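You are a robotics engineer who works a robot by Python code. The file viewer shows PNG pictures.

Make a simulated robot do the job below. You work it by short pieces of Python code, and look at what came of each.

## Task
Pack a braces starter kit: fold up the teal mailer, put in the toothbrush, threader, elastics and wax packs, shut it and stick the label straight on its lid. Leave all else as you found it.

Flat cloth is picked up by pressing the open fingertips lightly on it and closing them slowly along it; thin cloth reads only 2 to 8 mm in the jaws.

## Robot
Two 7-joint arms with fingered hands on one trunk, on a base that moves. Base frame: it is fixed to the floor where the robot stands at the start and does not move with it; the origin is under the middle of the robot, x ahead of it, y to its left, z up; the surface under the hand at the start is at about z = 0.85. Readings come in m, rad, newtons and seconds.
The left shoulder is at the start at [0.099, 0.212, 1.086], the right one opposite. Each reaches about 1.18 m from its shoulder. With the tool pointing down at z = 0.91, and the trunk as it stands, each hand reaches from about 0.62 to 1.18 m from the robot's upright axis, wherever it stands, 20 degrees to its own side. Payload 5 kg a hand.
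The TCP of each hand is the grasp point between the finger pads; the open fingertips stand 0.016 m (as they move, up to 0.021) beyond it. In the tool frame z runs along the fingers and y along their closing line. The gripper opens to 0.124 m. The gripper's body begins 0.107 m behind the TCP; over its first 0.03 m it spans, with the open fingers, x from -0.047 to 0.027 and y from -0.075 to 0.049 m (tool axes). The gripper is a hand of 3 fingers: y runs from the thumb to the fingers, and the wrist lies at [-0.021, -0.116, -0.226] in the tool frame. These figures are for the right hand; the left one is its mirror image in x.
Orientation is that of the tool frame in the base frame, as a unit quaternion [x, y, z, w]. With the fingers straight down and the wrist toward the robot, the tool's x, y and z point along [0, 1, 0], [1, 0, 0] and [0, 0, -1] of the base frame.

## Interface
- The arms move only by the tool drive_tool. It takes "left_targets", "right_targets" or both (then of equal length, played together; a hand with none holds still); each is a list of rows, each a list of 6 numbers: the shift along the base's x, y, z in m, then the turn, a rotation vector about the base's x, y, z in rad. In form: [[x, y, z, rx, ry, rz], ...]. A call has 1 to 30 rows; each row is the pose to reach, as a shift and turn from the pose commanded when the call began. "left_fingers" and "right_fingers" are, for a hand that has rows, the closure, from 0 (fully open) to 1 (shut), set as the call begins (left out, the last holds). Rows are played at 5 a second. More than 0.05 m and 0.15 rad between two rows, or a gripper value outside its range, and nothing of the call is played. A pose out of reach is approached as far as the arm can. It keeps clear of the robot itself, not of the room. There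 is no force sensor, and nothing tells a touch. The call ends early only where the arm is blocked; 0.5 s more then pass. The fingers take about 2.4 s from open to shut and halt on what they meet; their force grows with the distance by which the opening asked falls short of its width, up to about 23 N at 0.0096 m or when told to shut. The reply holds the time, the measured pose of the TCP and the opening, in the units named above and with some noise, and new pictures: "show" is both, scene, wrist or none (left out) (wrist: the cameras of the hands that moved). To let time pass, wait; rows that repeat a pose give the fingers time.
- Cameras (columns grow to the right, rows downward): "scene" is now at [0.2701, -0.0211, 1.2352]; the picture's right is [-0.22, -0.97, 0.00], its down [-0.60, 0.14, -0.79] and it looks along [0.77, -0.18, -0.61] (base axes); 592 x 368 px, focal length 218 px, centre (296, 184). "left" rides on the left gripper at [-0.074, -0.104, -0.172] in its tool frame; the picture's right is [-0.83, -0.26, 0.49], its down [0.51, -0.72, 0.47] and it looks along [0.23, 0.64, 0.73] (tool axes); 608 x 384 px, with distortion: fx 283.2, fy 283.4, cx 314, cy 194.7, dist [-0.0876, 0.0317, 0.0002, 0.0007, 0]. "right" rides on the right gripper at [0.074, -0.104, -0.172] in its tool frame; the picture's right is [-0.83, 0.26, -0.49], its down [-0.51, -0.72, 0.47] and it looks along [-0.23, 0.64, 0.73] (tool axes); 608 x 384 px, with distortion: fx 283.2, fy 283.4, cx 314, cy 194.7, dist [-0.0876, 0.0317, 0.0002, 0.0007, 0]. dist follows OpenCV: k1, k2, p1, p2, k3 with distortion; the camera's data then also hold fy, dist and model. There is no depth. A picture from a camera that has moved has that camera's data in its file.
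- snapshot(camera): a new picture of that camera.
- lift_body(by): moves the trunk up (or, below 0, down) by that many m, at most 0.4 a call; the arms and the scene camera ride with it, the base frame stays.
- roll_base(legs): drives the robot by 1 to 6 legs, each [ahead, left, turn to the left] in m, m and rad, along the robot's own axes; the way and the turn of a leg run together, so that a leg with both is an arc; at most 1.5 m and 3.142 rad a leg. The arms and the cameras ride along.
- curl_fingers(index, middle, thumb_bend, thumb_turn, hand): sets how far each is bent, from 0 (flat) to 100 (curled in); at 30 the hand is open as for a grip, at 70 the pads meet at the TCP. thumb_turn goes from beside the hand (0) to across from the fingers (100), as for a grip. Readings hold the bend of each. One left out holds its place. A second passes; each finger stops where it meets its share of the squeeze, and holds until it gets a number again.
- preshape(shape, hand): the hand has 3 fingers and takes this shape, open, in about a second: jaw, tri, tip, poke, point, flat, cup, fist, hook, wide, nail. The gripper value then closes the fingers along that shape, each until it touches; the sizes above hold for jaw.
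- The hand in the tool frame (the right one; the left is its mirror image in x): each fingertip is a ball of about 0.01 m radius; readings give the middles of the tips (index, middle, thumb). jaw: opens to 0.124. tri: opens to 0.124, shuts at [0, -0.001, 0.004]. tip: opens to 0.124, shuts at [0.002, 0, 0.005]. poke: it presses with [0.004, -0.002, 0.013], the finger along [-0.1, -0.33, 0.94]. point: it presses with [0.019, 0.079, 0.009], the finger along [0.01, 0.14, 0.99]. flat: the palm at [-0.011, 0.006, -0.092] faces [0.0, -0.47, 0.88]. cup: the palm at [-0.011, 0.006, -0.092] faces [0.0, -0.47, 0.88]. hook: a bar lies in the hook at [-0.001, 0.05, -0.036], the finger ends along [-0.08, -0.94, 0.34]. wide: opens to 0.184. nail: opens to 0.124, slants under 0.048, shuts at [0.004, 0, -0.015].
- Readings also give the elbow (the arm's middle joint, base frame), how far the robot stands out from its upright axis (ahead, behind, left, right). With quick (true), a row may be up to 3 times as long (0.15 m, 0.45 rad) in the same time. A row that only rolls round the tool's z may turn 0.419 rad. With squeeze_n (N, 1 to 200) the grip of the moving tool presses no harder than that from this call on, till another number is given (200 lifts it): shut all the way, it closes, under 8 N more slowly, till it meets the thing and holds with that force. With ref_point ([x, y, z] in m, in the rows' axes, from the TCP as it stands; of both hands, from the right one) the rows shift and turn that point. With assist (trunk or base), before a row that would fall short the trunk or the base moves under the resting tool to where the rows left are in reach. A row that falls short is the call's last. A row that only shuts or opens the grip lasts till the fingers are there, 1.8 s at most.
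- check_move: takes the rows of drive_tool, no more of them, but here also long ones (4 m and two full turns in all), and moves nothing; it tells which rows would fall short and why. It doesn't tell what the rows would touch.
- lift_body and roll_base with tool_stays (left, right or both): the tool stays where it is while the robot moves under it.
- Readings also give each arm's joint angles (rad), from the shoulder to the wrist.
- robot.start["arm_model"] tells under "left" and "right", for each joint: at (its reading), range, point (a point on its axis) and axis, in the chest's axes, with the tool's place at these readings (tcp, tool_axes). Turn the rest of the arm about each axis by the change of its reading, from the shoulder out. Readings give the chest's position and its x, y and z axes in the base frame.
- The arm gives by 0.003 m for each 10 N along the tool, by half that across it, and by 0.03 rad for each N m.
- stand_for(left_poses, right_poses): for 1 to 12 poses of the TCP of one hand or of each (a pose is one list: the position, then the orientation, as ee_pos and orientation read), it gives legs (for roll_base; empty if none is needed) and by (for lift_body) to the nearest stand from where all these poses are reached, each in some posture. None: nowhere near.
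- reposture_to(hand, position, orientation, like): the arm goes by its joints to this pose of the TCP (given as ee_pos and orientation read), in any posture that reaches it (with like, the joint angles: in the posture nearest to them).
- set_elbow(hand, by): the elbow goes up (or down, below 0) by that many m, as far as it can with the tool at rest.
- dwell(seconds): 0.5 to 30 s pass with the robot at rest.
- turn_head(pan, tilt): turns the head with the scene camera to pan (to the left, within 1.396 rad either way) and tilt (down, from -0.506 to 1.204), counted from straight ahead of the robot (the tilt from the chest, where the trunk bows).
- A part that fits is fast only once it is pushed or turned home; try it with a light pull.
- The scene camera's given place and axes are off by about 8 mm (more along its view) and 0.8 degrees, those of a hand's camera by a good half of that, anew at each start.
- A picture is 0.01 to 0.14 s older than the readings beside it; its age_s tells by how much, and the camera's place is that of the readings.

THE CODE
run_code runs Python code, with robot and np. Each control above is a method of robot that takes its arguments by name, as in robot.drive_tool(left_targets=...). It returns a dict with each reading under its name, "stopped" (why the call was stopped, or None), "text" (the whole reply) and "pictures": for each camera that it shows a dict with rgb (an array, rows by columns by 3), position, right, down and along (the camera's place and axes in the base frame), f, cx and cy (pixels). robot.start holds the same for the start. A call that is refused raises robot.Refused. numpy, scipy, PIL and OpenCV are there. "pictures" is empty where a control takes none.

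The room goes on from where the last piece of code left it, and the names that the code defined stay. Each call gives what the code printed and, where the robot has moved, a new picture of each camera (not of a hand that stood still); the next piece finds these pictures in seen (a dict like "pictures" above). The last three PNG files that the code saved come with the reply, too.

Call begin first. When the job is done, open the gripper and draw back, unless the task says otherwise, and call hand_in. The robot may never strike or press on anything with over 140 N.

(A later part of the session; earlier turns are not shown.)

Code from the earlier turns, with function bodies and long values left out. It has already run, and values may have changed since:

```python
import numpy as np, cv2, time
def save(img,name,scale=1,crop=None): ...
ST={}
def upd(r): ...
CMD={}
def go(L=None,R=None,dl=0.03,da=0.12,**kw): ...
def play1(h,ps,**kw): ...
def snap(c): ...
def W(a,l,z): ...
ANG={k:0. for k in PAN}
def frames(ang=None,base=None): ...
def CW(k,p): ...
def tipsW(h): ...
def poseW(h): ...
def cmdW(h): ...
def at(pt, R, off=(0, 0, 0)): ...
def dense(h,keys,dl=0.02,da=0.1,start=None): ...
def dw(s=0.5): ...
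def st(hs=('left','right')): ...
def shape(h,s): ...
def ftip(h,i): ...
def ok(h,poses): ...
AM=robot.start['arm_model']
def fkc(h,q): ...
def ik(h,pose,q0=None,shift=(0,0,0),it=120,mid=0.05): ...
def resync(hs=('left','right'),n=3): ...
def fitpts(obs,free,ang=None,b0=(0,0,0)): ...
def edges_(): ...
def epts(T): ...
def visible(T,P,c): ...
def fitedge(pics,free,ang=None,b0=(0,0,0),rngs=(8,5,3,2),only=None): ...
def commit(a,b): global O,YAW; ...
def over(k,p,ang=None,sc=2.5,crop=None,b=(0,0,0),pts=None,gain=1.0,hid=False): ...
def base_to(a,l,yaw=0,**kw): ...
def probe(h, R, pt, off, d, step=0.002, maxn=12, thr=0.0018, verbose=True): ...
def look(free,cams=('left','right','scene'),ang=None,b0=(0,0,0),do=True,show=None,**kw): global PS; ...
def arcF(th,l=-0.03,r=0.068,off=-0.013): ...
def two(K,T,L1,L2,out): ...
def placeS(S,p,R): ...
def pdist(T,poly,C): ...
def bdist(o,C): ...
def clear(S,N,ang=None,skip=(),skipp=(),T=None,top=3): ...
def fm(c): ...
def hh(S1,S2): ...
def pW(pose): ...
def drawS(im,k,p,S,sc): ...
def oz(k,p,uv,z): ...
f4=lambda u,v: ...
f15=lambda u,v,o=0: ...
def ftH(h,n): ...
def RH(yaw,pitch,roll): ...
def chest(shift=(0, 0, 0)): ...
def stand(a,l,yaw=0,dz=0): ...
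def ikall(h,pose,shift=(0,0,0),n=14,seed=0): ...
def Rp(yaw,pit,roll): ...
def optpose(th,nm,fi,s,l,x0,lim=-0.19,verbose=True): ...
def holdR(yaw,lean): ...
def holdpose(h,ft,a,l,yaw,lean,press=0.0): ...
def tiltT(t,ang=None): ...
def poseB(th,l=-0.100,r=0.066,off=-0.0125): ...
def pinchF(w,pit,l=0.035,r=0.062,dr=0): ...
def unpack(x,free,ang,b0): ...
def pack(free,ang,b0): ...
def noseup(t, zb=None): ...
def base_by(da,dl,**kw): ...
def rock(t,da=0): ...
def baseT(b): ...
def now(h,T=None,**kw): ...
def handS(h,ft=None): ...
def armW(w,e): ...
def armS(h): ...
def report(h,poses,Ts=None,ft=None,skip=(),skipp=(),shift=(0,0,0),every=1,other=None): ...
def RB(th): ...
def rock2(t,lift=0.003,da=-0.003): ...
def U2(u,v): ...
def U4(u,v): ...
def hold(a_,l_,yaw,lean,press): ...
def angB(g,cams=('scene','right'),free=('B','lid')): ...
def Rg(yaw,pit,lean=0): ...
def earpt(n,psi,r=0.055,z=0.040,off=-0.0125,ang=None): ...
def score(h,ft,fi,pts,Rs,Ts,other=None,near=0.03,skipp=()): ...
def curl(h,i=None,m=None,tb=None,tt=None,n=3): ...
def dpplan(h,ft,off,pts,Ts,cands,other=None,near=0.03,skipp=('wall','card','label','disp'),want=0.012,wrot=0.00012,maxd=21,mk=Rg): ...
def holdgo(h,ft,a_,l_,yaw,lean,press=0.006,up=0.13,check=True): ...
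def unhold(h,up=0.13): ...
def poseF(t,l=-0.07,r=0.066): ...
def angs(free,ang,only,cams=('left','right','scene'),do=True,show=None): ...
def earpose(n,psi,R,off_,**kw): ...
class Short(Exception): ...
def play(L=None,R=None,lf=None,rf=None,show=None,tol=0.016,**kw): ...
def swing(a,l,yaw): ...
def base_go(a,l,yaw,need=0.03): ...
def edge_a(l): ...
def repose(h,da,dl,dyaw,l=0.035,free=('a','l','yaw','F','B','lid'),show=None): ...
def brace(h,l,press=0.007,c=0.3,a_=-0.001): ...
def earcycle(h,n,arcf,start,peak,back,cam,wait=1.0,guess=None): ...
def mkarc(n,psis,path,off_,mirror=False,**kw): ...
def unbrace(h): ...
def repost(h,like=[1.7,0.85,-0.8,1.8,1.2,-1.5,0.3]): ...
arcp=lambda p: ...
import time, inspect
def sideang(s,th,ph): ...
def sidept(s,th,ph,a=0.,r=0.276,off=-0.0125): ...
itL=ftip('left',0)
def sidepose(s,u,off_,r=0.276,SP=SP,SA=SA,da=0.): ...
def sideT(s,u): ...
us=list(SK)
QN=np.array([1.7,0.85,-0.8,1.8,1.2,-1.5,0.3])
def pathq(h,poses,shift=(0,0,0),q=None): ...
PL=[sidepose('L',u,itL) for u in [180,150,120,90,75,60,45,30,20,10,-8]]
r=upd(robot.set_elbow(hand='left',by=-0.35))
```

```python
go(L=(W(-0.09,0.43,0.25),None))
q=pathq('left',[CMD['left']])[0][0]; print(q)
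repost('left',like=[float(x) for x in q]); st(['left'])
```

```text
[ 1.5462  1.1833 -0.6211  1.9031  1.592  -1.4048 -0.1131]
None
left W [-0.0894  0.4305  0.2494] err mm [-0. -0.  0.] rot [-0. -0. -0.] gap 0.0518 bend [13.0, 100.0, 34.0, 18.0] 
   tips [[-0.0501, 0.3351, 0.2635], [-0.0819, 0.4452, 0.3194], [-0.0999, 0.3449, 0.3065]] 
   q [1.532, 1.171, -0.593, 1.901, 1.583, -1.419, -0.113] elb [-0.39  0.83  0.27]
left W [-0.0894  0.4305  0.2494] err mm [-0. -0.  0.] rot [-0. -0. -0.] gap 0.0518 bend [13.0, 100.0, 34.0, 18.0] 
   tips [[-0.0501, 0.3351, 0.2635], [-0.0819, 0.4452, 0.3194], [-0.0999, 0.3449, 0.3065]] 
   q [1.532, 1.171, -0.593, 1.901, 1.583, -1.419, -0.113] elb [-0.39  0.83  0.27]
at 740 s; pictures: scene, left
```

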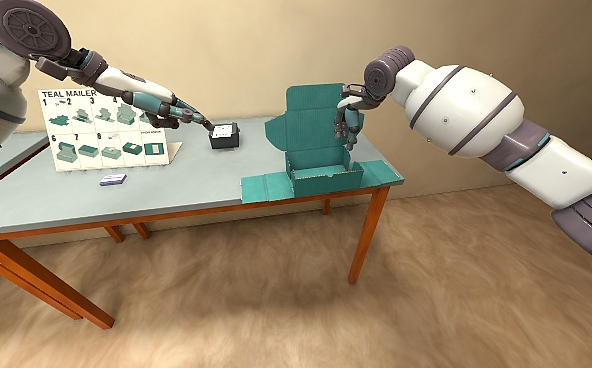

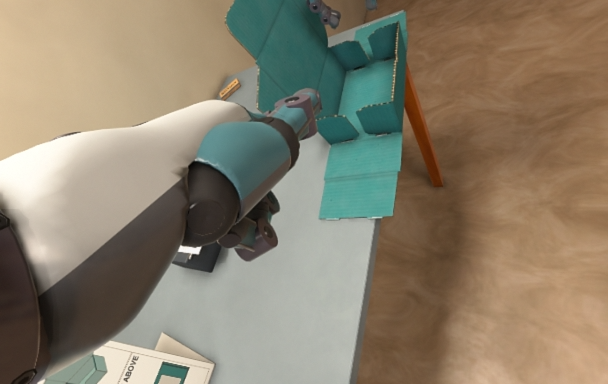

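```python
brace('right',-0.06,press=0.007,c=0.55,a_=0.002)
oth=np.vstack([placeS(handS('right')[0],*poseW('right')),armS('right')])
itL=ftip('left',0); print(itL)
R0=Rg(-55,55,0)
keys=[at((-0.07,0.30,0.12),Rg(-60,10,0),itL),at((-0.115,0.29,0.04),Rg(-58,35,0),itL),at((-0.11,0.28,-0.03),R0,itL),sidepose('L',-8,itL)]
report('left',dense('left',keys,dl=0.03),other=oth,every=3)
print(ok('left',keys+[sidepose('L',u,itL) for u in us[1:]]))
```

```text
every row is in reach
right W [ 0.0029 -0.0592  0.0196] err mm [0.9 0.8 8.1] rot [ 0.4 -0.  -0.3] gap 0.0563 bend [52.0, 52.0, 52.0, 100.0] 
   tips [[0.0408, -0.0503, 0.015], [0.0401, -0.0745, 0.0143], [-0.036, -0.0585, 0.0154]] 
   q [1.696, 0.531, -1.173, 1.407, 0.897, -1.122, 0.536] elb [-0.52 -0.26  0.2 ]
[-0.0134  0.1023 -0.0139]
0 ik 0.000 mg 0.58 [ 1.5  1.2 -0.6  1.9  1.6 -1.3 -0.1] dL/idxT:201 IL/idxT:229 table/idxT:230 hh 287
3 ik 0.000 mg 0.51 [ 1.3  1.2 -0.6  2.   1.5 -1.1 -0.1] IL/idxT:155 table/idxT:159 spL/idxT:183 hh 268
6 ik 0.000 mg 0.46 [ 1.   1.3 -0.6  2.1  1.5 -0.7 -0.2] IL/idxT:92 table/idxT:101 spL/idxT:123 hh 266
9 ik 0.000 mg 0.45 [ 0.8  1.3 -0.6  2.1  1.5 -0.2 -0.3] IL/idxT:53 table/idxT:77 spL/idxT:90 hh 278
12 ik 0.000 mg 0.58 [ 0.4  0.9 -0.2  1.9  2.  -0.3 -1.2] IL/idxT:29 table/idxT:62 spL/idxT:71 hh 299
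15 ik 0.000 mg 0.75 [ 0.4  0.5 -0.   1.7  2.1 -0.6 -1.6] IL/idxT:23 table/idxT:33 spL/idxT:62 hh 317
16 ik 0.000 mg 0.75 [ 0.5  0.5 -0.   1.6  2.1 -0.6 -1.6] table/idxT:7 IL/idxT:22 spL/idxT:59 hh 314
every row is in reach
at 746 s; pictures: scene, right
```

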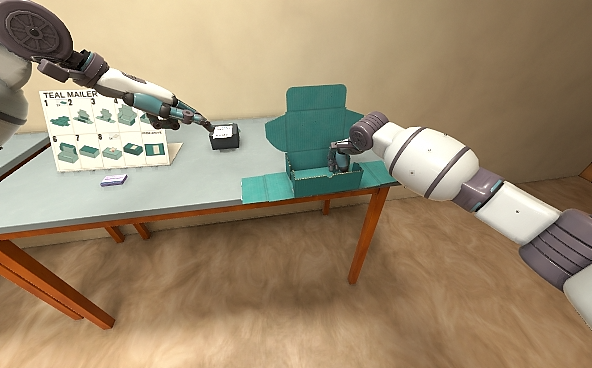

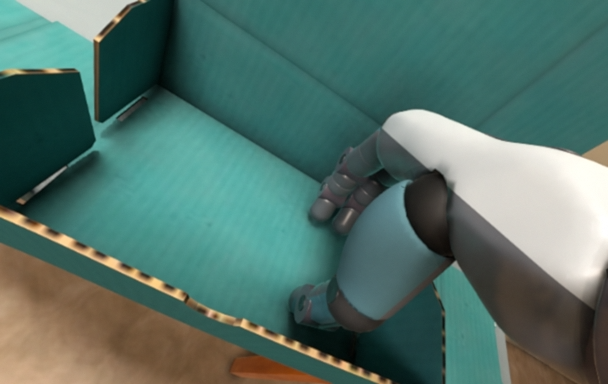

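```python
rr=0.272
keys[-1]=sidepose('L',-8,itL,rr)
play(L=dense('left',keys,dl=0.025)); st(['left'])
save(over('left',snap('left'),sc=2),'a.png')
play(L=[sidepose('L',u,itL,rr) for u in range(-6,31,3)]); st(['left'])
save(over('left',snap('left'),{'SL':30},sc=2),'b.png');save(over('scene',snap('scene'),{'SL':30},sc=5,crop=(190,70,410,230)),'c.png')
```

```text
left W [-0.0746  0.3136 -0.1213] err mm [-1.4 -1.6  2.4] rot [-0.1  0.2 -0.3] gap 0.0518 bend [13.0, 100.0, 34.0, 18.0] 
   tips [[-0.0583, 0.2672, -0.0295], [-0.0984, 0.373, -0.0884], [-0.1206, 0.2902, -0.0318]] 
   q [0.496, 0.559, -0.105, 1.66, 2.192, -0.518, -1.628] elb [-0.61  0.71 -0.06]
left W [-0.0731  0.3225 -0.01  ] err mm [-1.7 -1.4 -0. ] rot [0.1 0.3 0. ] gap 0.0498 bend [9.0, 100.0, 34.0, 18.0] 
   tips [[-0.0506, 0.2537, 0.0694], [-0.0884, 0.3738, 0.038], [-0.1077, 0.2812, 0.0782]] 
   q [0.897, 1.15, -0.703, 1.897, 1.967, -0.155, -0.88] elb [-0.48  0.85  0.16]
at 754 s; pictures: scene, left, a.png, b.png, c.png
```

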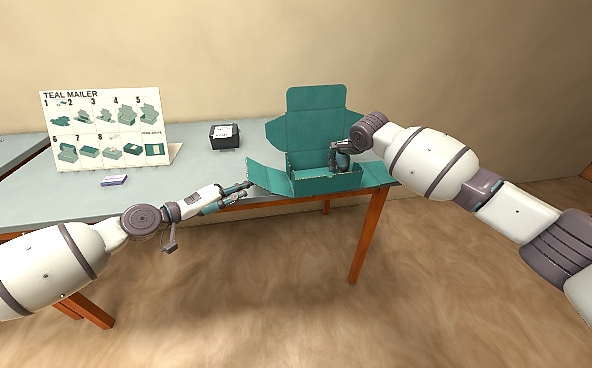

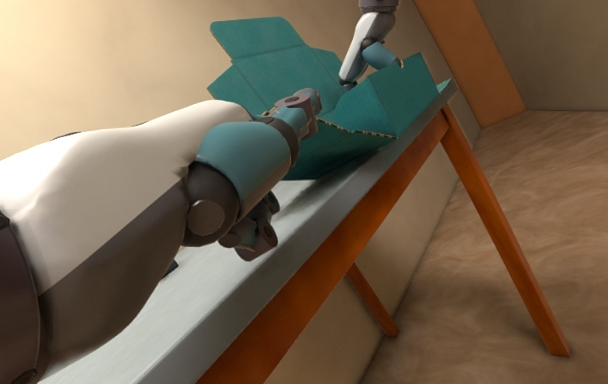

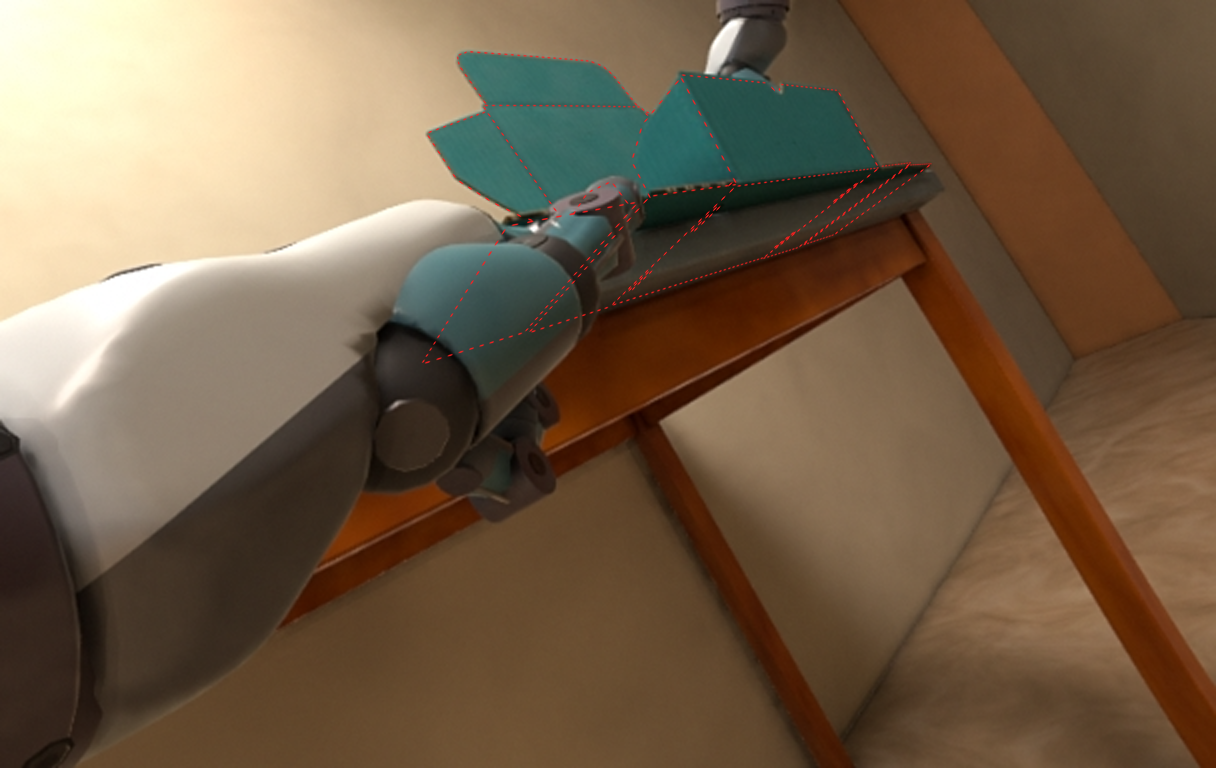

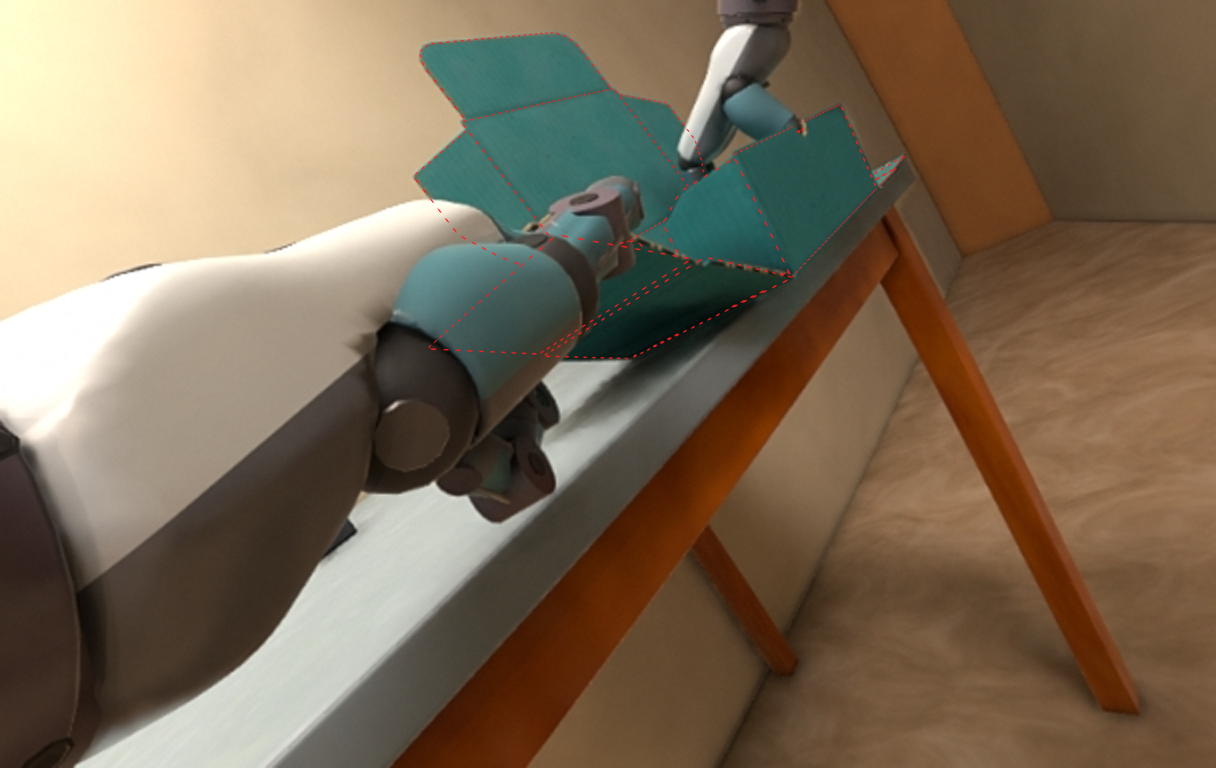

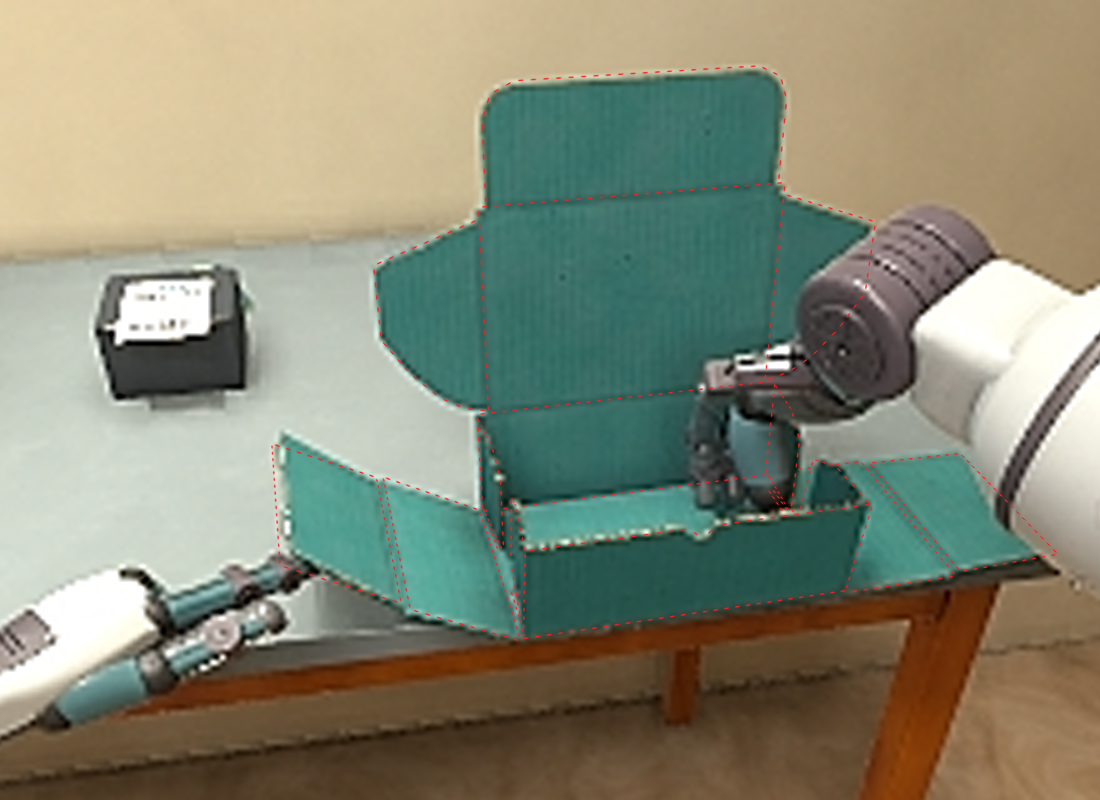

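```python
play(L=[sidepose('L',u,itL,rr) for u in range(33,61,3)]); print(ftip('left',0), ST['left_joint angles'])
play(L=[sidepose('L',u,itL,rr) for u in range(63,85,3)]); st(['left'])
ANG.update(SL=78,spL=6,IL=6)
look(['SL','spL','IL'],show=True)
```

```text
[-0.0191  0.1089 -0.0204] [1.428, 1.08, -0.934, 1.751, 1.796, -0.724, -0.599]
left W [-0.0078  0.2491  0.1233] err mm [0.9 0.1 0.1] rot [-0.1 -0.   0.3] gap 0.0484 bend [0.0, 100.0, 34.0, 18.0] 
   tips [[-0.0078, 0.1338, 0.1694], [0.0024, 0.2699, 0.1914], [-0.0467, 0.1797, 0.1893]] 
   q [1.695, 0.888, -1.035, 1.585, 1.688, -1.091, -0.517] elb [-0.31  0.71  0.25]
edgefit {'SL': 79.0, 'spL': 19.2, 'IL': 1.8} n 795 med 0.34
Traceback (most recent call last):
  File "code116", line 4, in <module>
    look(['SL','spL','IL'],show=True)
    ~~~~^^^^^^^^^^^^^^^^^^^^^^^^^^^^^
  File "code26", line 9, in look
    if show and k in show: save(over(k,p,a,b=b,sc=2 if k!='scene' else 4,crop=None if k!='scene' else (150,70,450,280)),f+'.png')
                ^^^^^^^^^
TypeError: argument of type 'bool' is not iterable
at 760 s; pictures: scene, left
```

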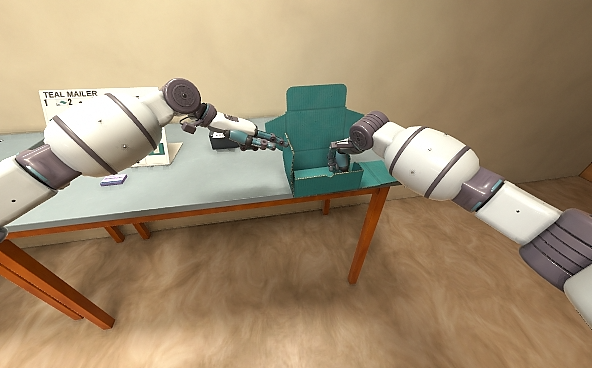

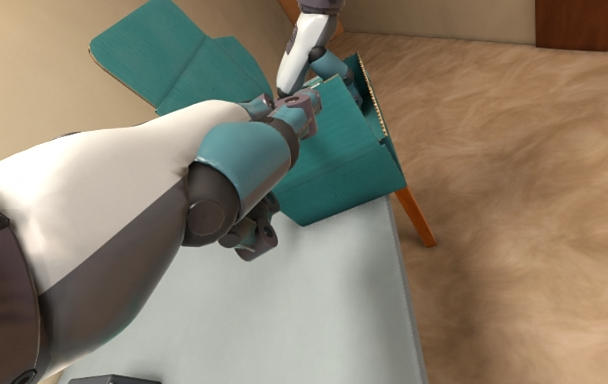

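```python
look(['SL','spL','IL'],show=('left','right','scene'))
print(ftip('left',0))
def inpanel(n,P,ang=None): return (np.linalg.inv(frames(ang)[n])@np.r_[P,1])[:3]
print(inpanel('IL',tipsW('left')[0]))
```

```text
edgefit {'SL': 78.6, 'spL': 23.2, 'IL': -1.8} n 795 med 0.33
O [ 0.611  -0.2321  0.85  ] YAW -9.4 {'F': 84.5, 'B': 83.6, 'lid': 0.2, 'eFL': 94.8, 'eBL': 92.3, 'SL': 78.6, 'spL': 23.2, 'IL': -1.8, 'eFR': 97.3, 'eBR': 97.5, 'dR': 1.0}
[-0.0222  0.1184 -0.0301]
[-0.0078  0.2893 -0.0118]
at 760 s; pictures: a.png, b.png, c.png
```

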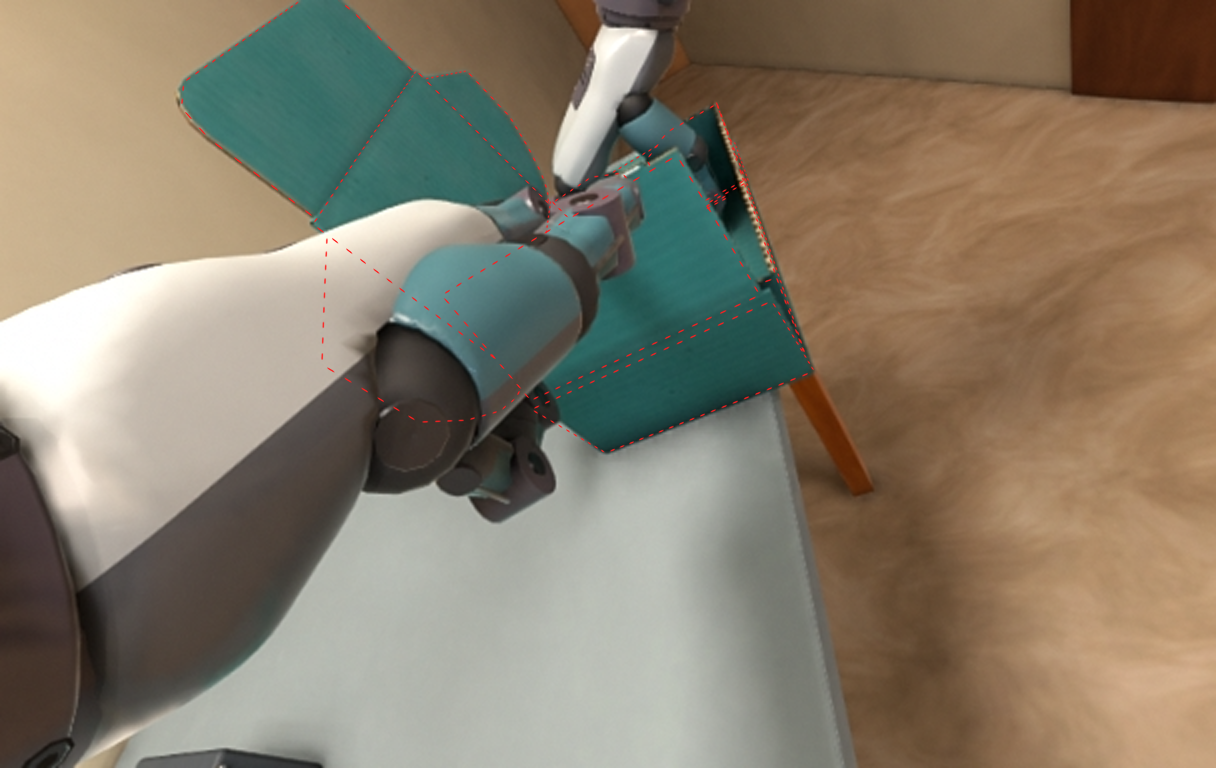

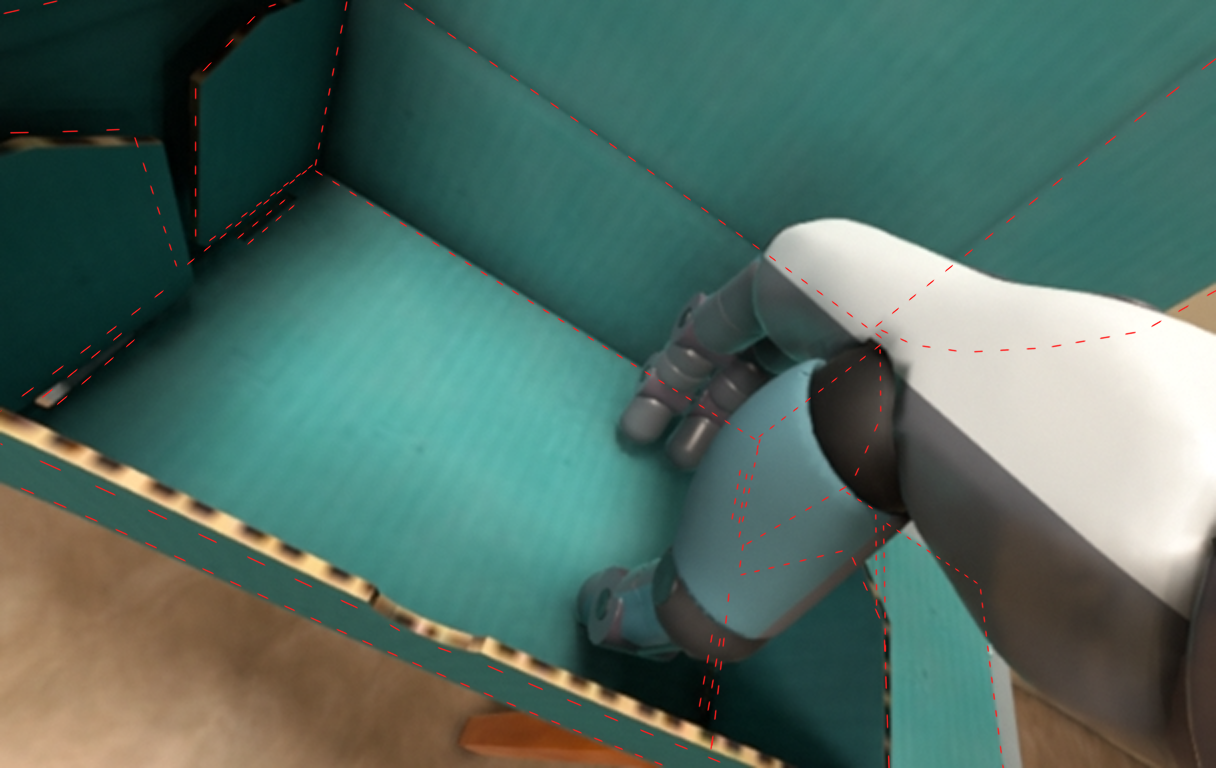

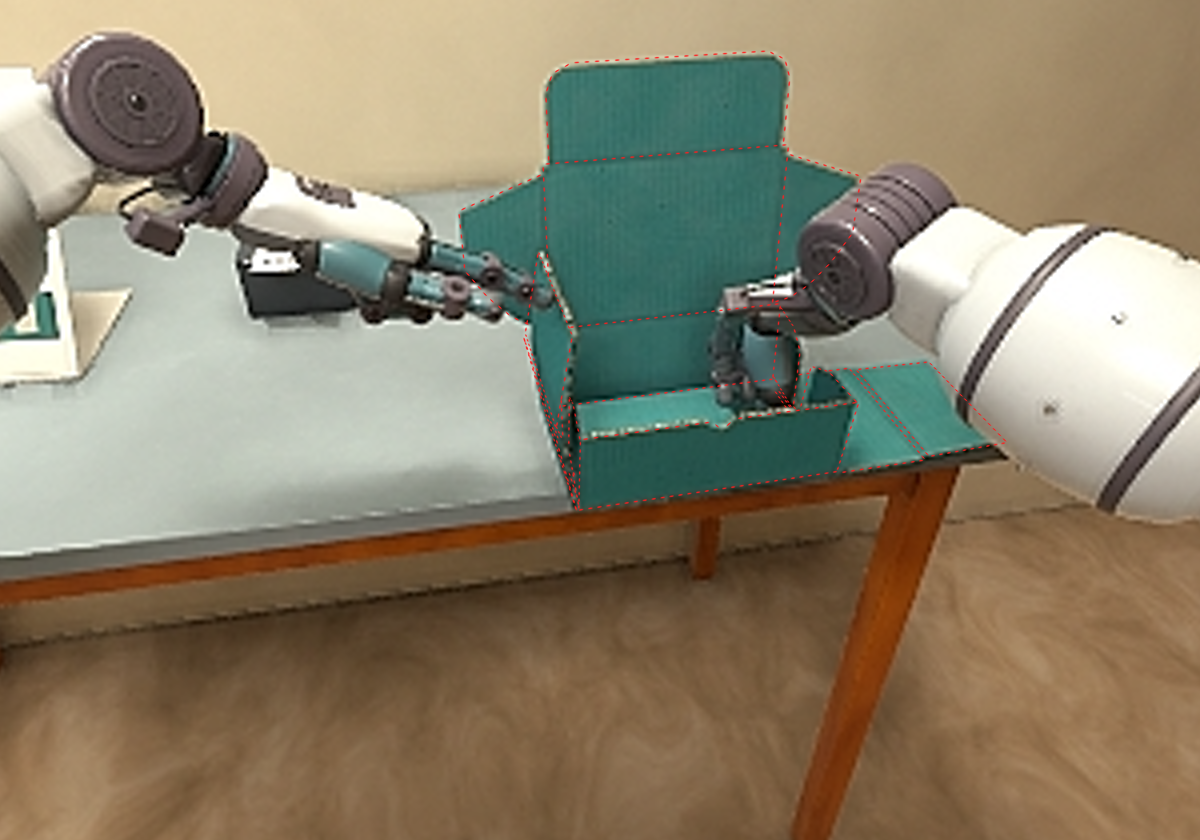

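```python
def rollto(h,s,us,r=0.270,SP=SP):
    for u in us:
        it_=ftip(h,0)
        play1(h,dense(h,[sidepose(s,u,it_,r,SP=SP)],dl=0.008,da=0.05))
        print(u,ftip(h,0),tipsW(h)[0],ST[h+'_bend'])
rollto('left','L',[86,90,105,120,135,150])
ANG.update(SL=89,spL=33,IL=30)
look(['SL','spL','IL'],show=('left','right','scene'))
print(inpanel('IL',tipsW('left')[0]))
```

```text
86 [-0.0255  0.1249 -0.0414] [-0.0073  0.1366  0.1688] [0.0, 100.0, 34.0, 18.0]
90 [-0.027   0.1249 -0.0405] [-0.005   0.1314  0.1569] [0.0, 100.0, 34.0, 18.0]
105 [-0.0246  0.1237 -0.0396] [0.0002 0.1171 0.1558] [0.0, 100.0, 34.0, 18.0]
120 [-0.023   0.1242 -0.0388] [0.0005 0.0977 0.151 ] [0.0, 100.0, 34.0, 18.0]
135 [-0.023   0.1242 -0.0388] [-0.0003  0.0844  0.1463] [0.0, 100.0, 34.0, 18.0]
150 [-0.023   0.1242 -0.0388] [0.0003 0.0707 0.1356] [0.0, 100.0, 34.0, 18.0]
edgefit {'SL': 83.7, 'spL': 51.1, 'IL': 20.5} n 735 med 0.35
O [ 0.611  -0.2321  0.85  ] YAW -9.4 {'F': 84.5, 'B': 83.6, 'lid': 0.2, 'eFL': 94.8, 'eBL': 92.3, 'SL': 83.7, 'spL': 51.1, 'IL': 20.5, 'eFR': 97.3, 'eBR': 97.5, 'dR': 1.0}
[ 0.0003  0.2796 -0.0191]
at 766 s; pictures: scene, left, a.png, b.png, c.png
```

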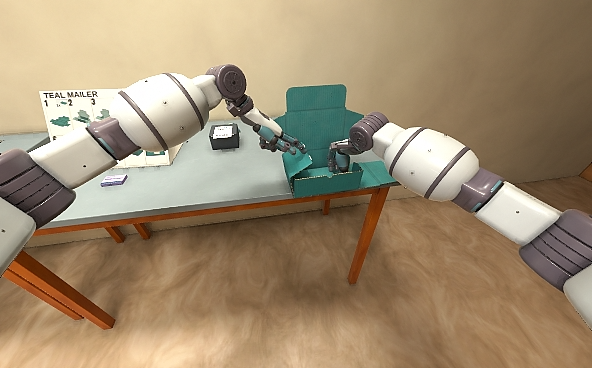

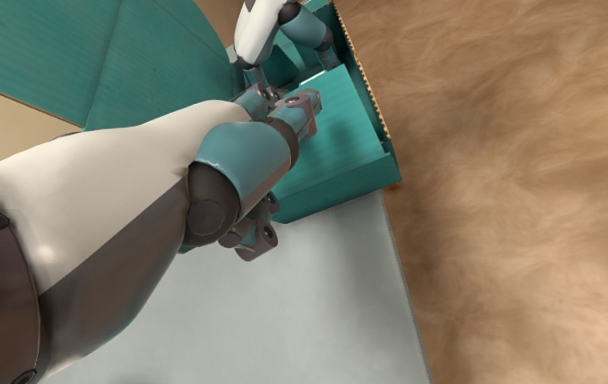

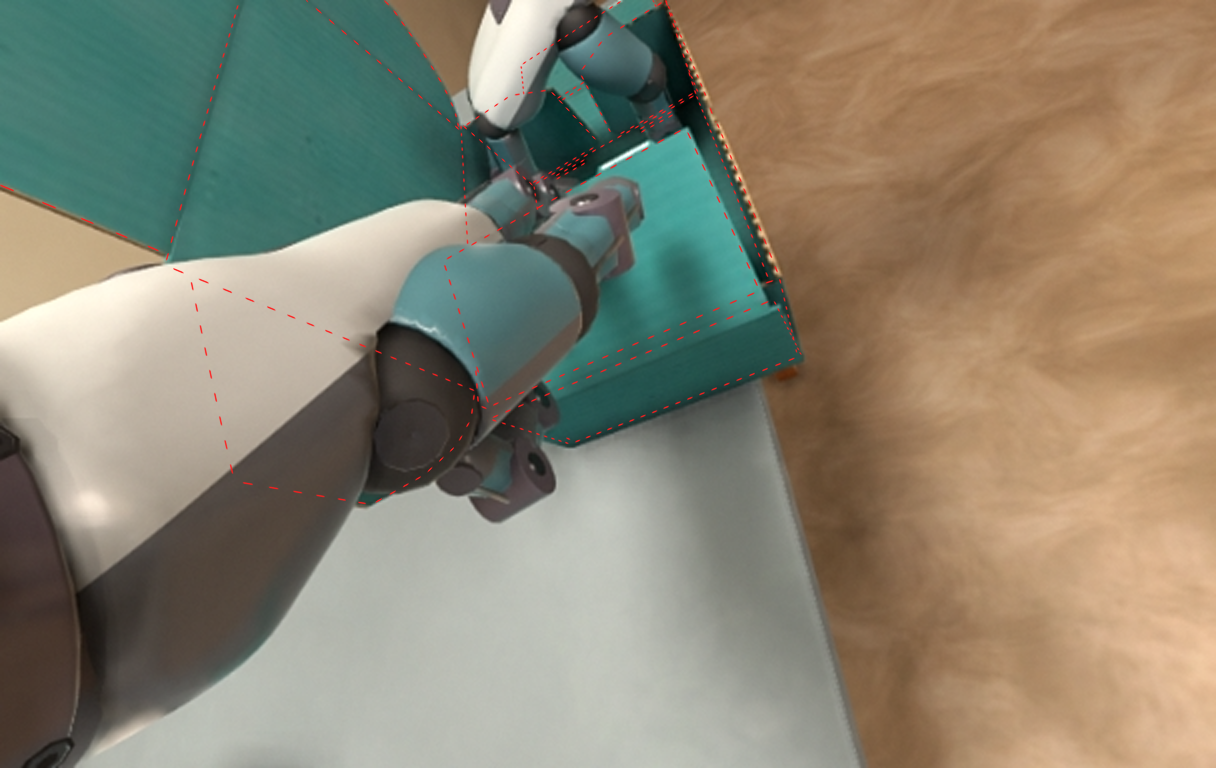

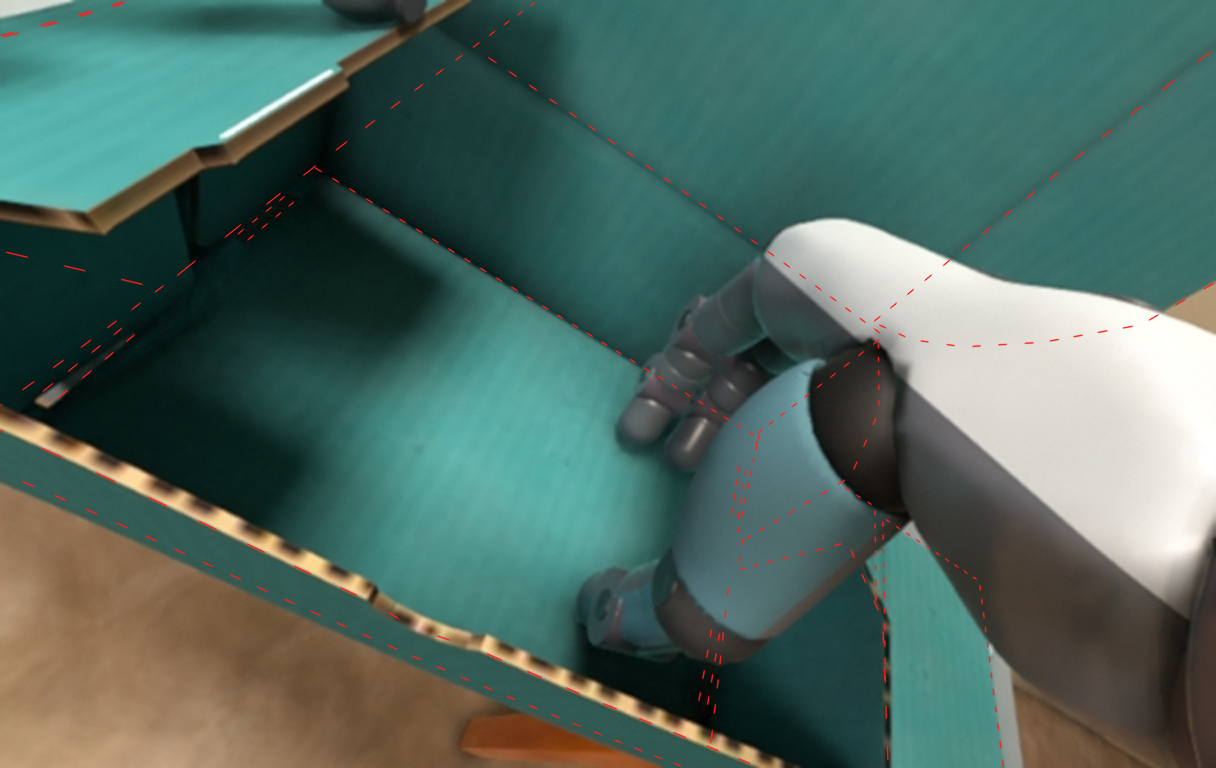

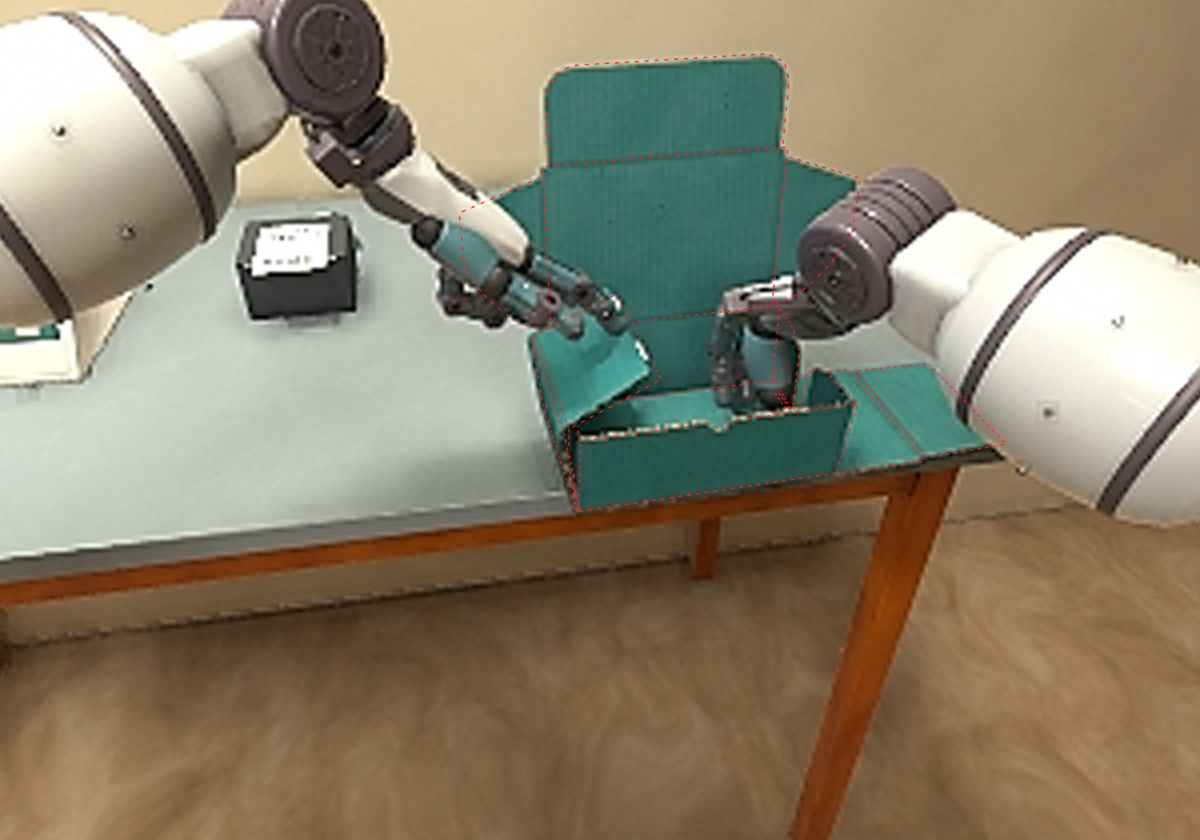

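```python
ANG.update(SL=78,spL=38,IL=32)
look(['SL','IL'],show=('left','right','scene'),rngs=(14,8,5,3,2))
print(inpanel('IL',tipsW('left')[0]))
```

```text
edgefit {'SL': 80.0, 'IL': 28.3} n 761 med 0.34
O [ 0.611  -0.2321  0.85  ] YAW -9.4 {'F': 84.5, 'B': 83.6, 'lid': 0.2, 'eFL': 94.8, 'eBL': 92.3, 'SL': 80.0, 'spL': 38.0, 'IL': 28.3, 'eFR': 97.3, 'eBR': 97.5, 'dR': 1.0}
[ 0.0003  0.2872 -0.0043]
at 766 s; pictures: a.png, b.png, c.png
```

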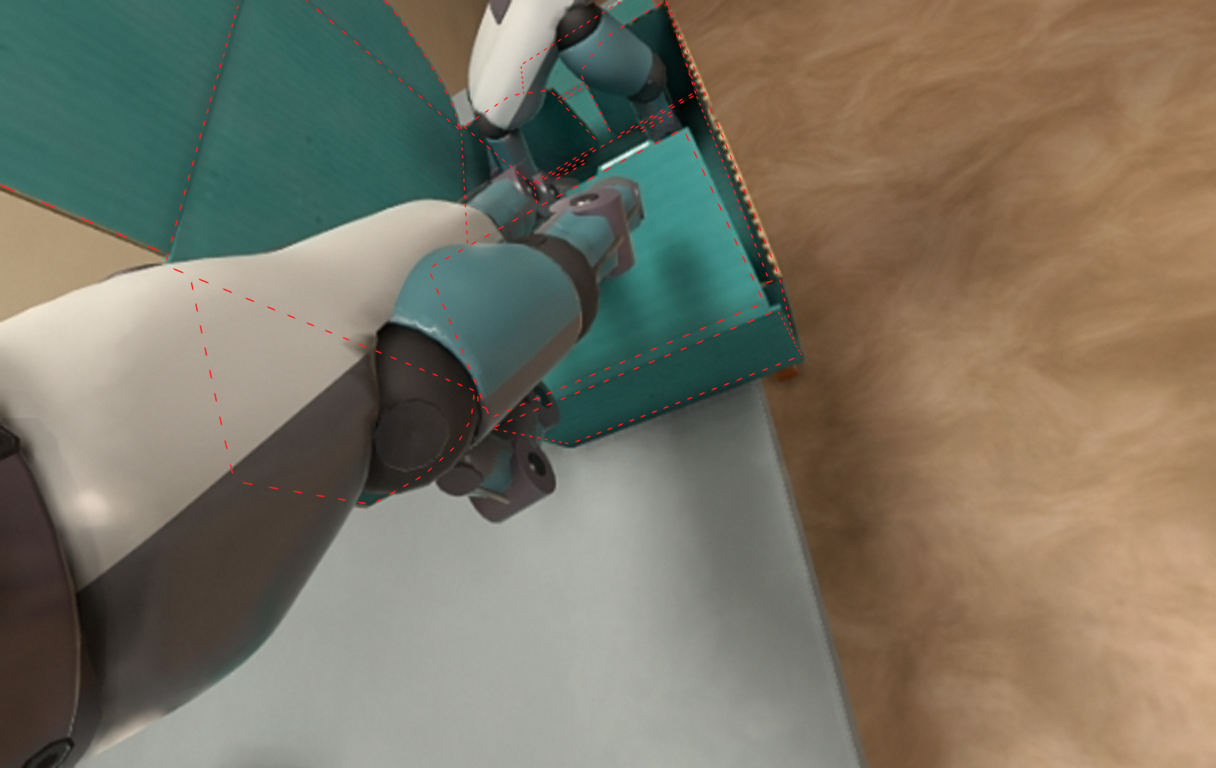

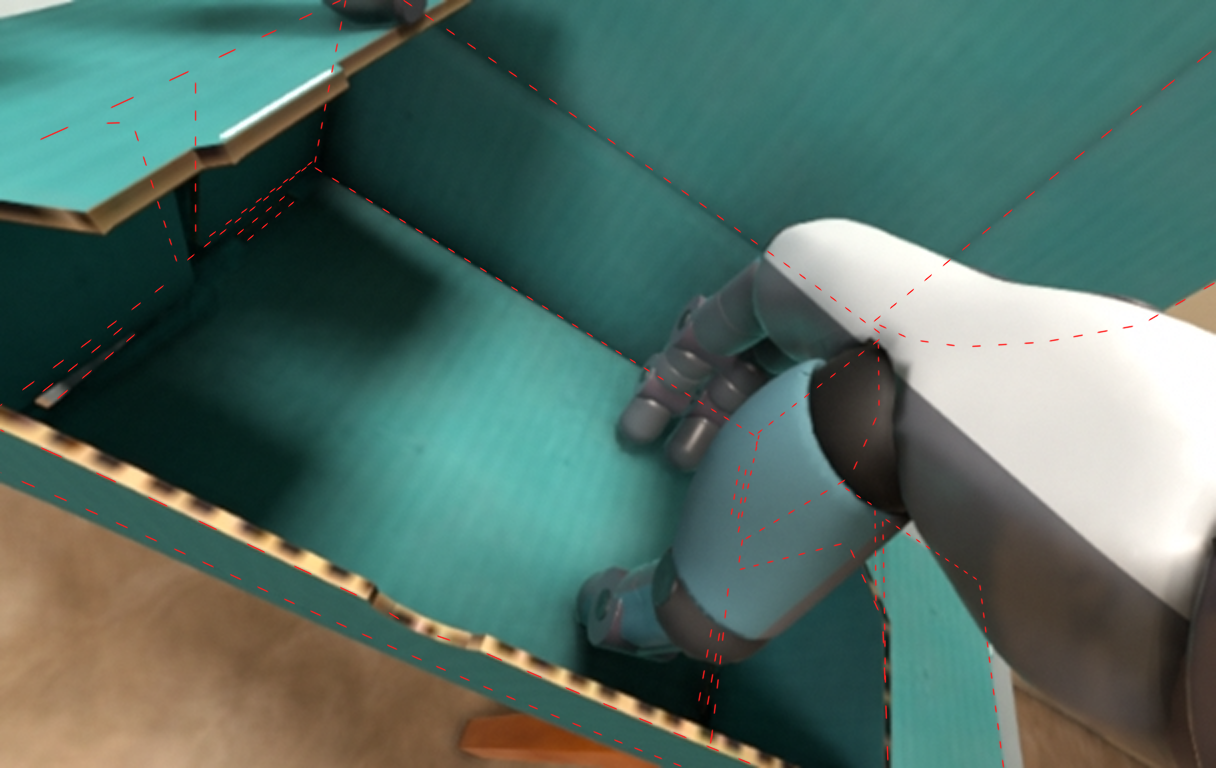

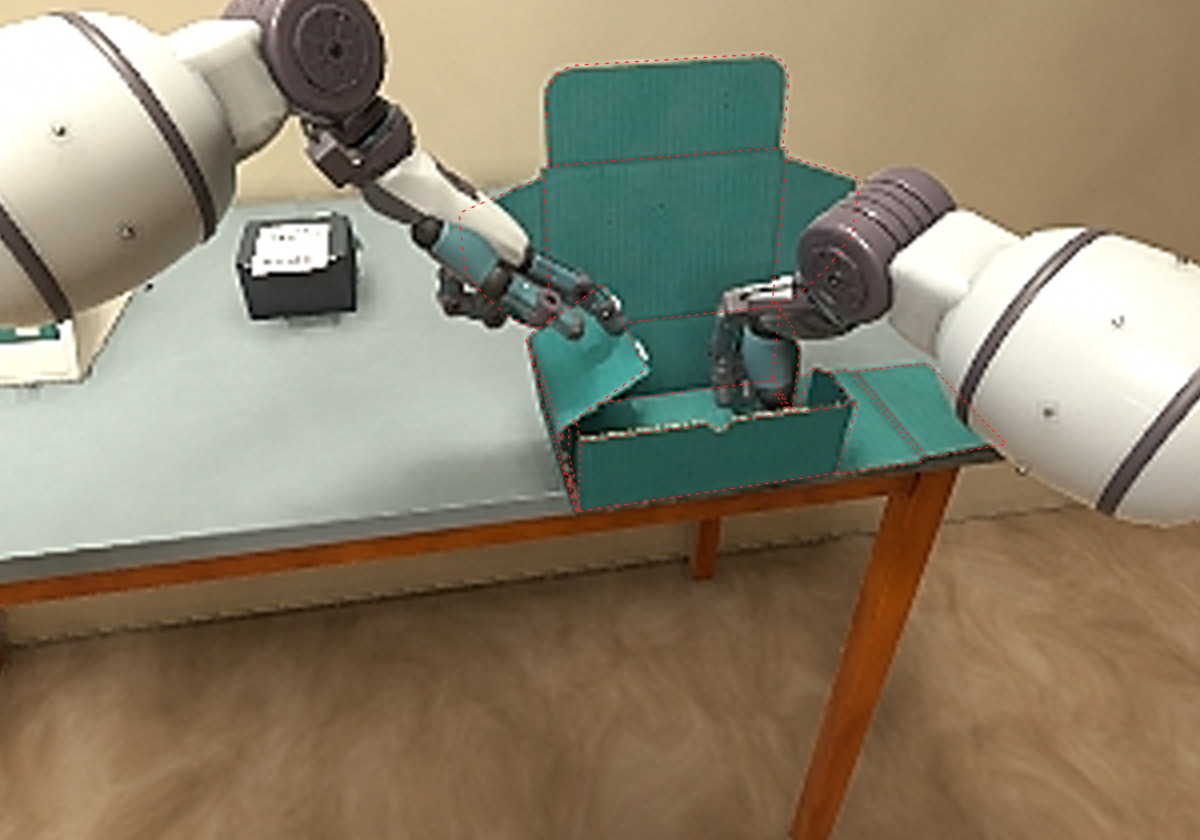

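```python
def tipgo(h,P,R=None,i=0,dl=0.008):
    R=R or cmdW(h)[1]
    play1(h,dense(h,[at(P,R,ftip(h,i))],dl=dl,da=0.05))
for ph,p in((78,-14),(88,-18),(98,-22)):
    tipgo('left',sidept('L',79,ph,0,0.274),Rg(-80,p,0)); print(ph,tipsW('left').round(3).tolist())
ANG.update(SL=79,spL=52,IL=46)
look(['SL','IL'],show=('left','right'),rngs=(14,8,5,3,2))
print(inpanel('IL',tipsW('left')[0]))
```

```text
78 [[-0.001, 0.078, 0.128], [0.014, 0.205, 0.189], [-0.038, 0.122, 0.159]]
88 [[0.0, 0.074, 0.117], [0.016, 0.195, 0.187], [-0.036, 0.114, 0.151]]
98 [[-0.002, 0.069, 0.107], [0.016, 0.185, 0.185], [-0.036, 0.107, 0.144]]
edgefit {'SL': 77.0, 'IL': 46.4} n 682 med 0.37
O [ 0.611  -0.2321  0.85  ] YAW -9.4 {'F': 84.5, 'B': 83.6, 'lid': 0.2, 'eFL': 94.8, 'eBL': 92.3, 'SL': 77.0, 'spL': 52.0, 'IL': 46.4, 'eFR': 97.3, 'eBR': 97.5, 'dR': 1.0}
[-0.0021  0.2783 -0.0141]
at 769 s; pictures: scene, left, a.png, b.png
```

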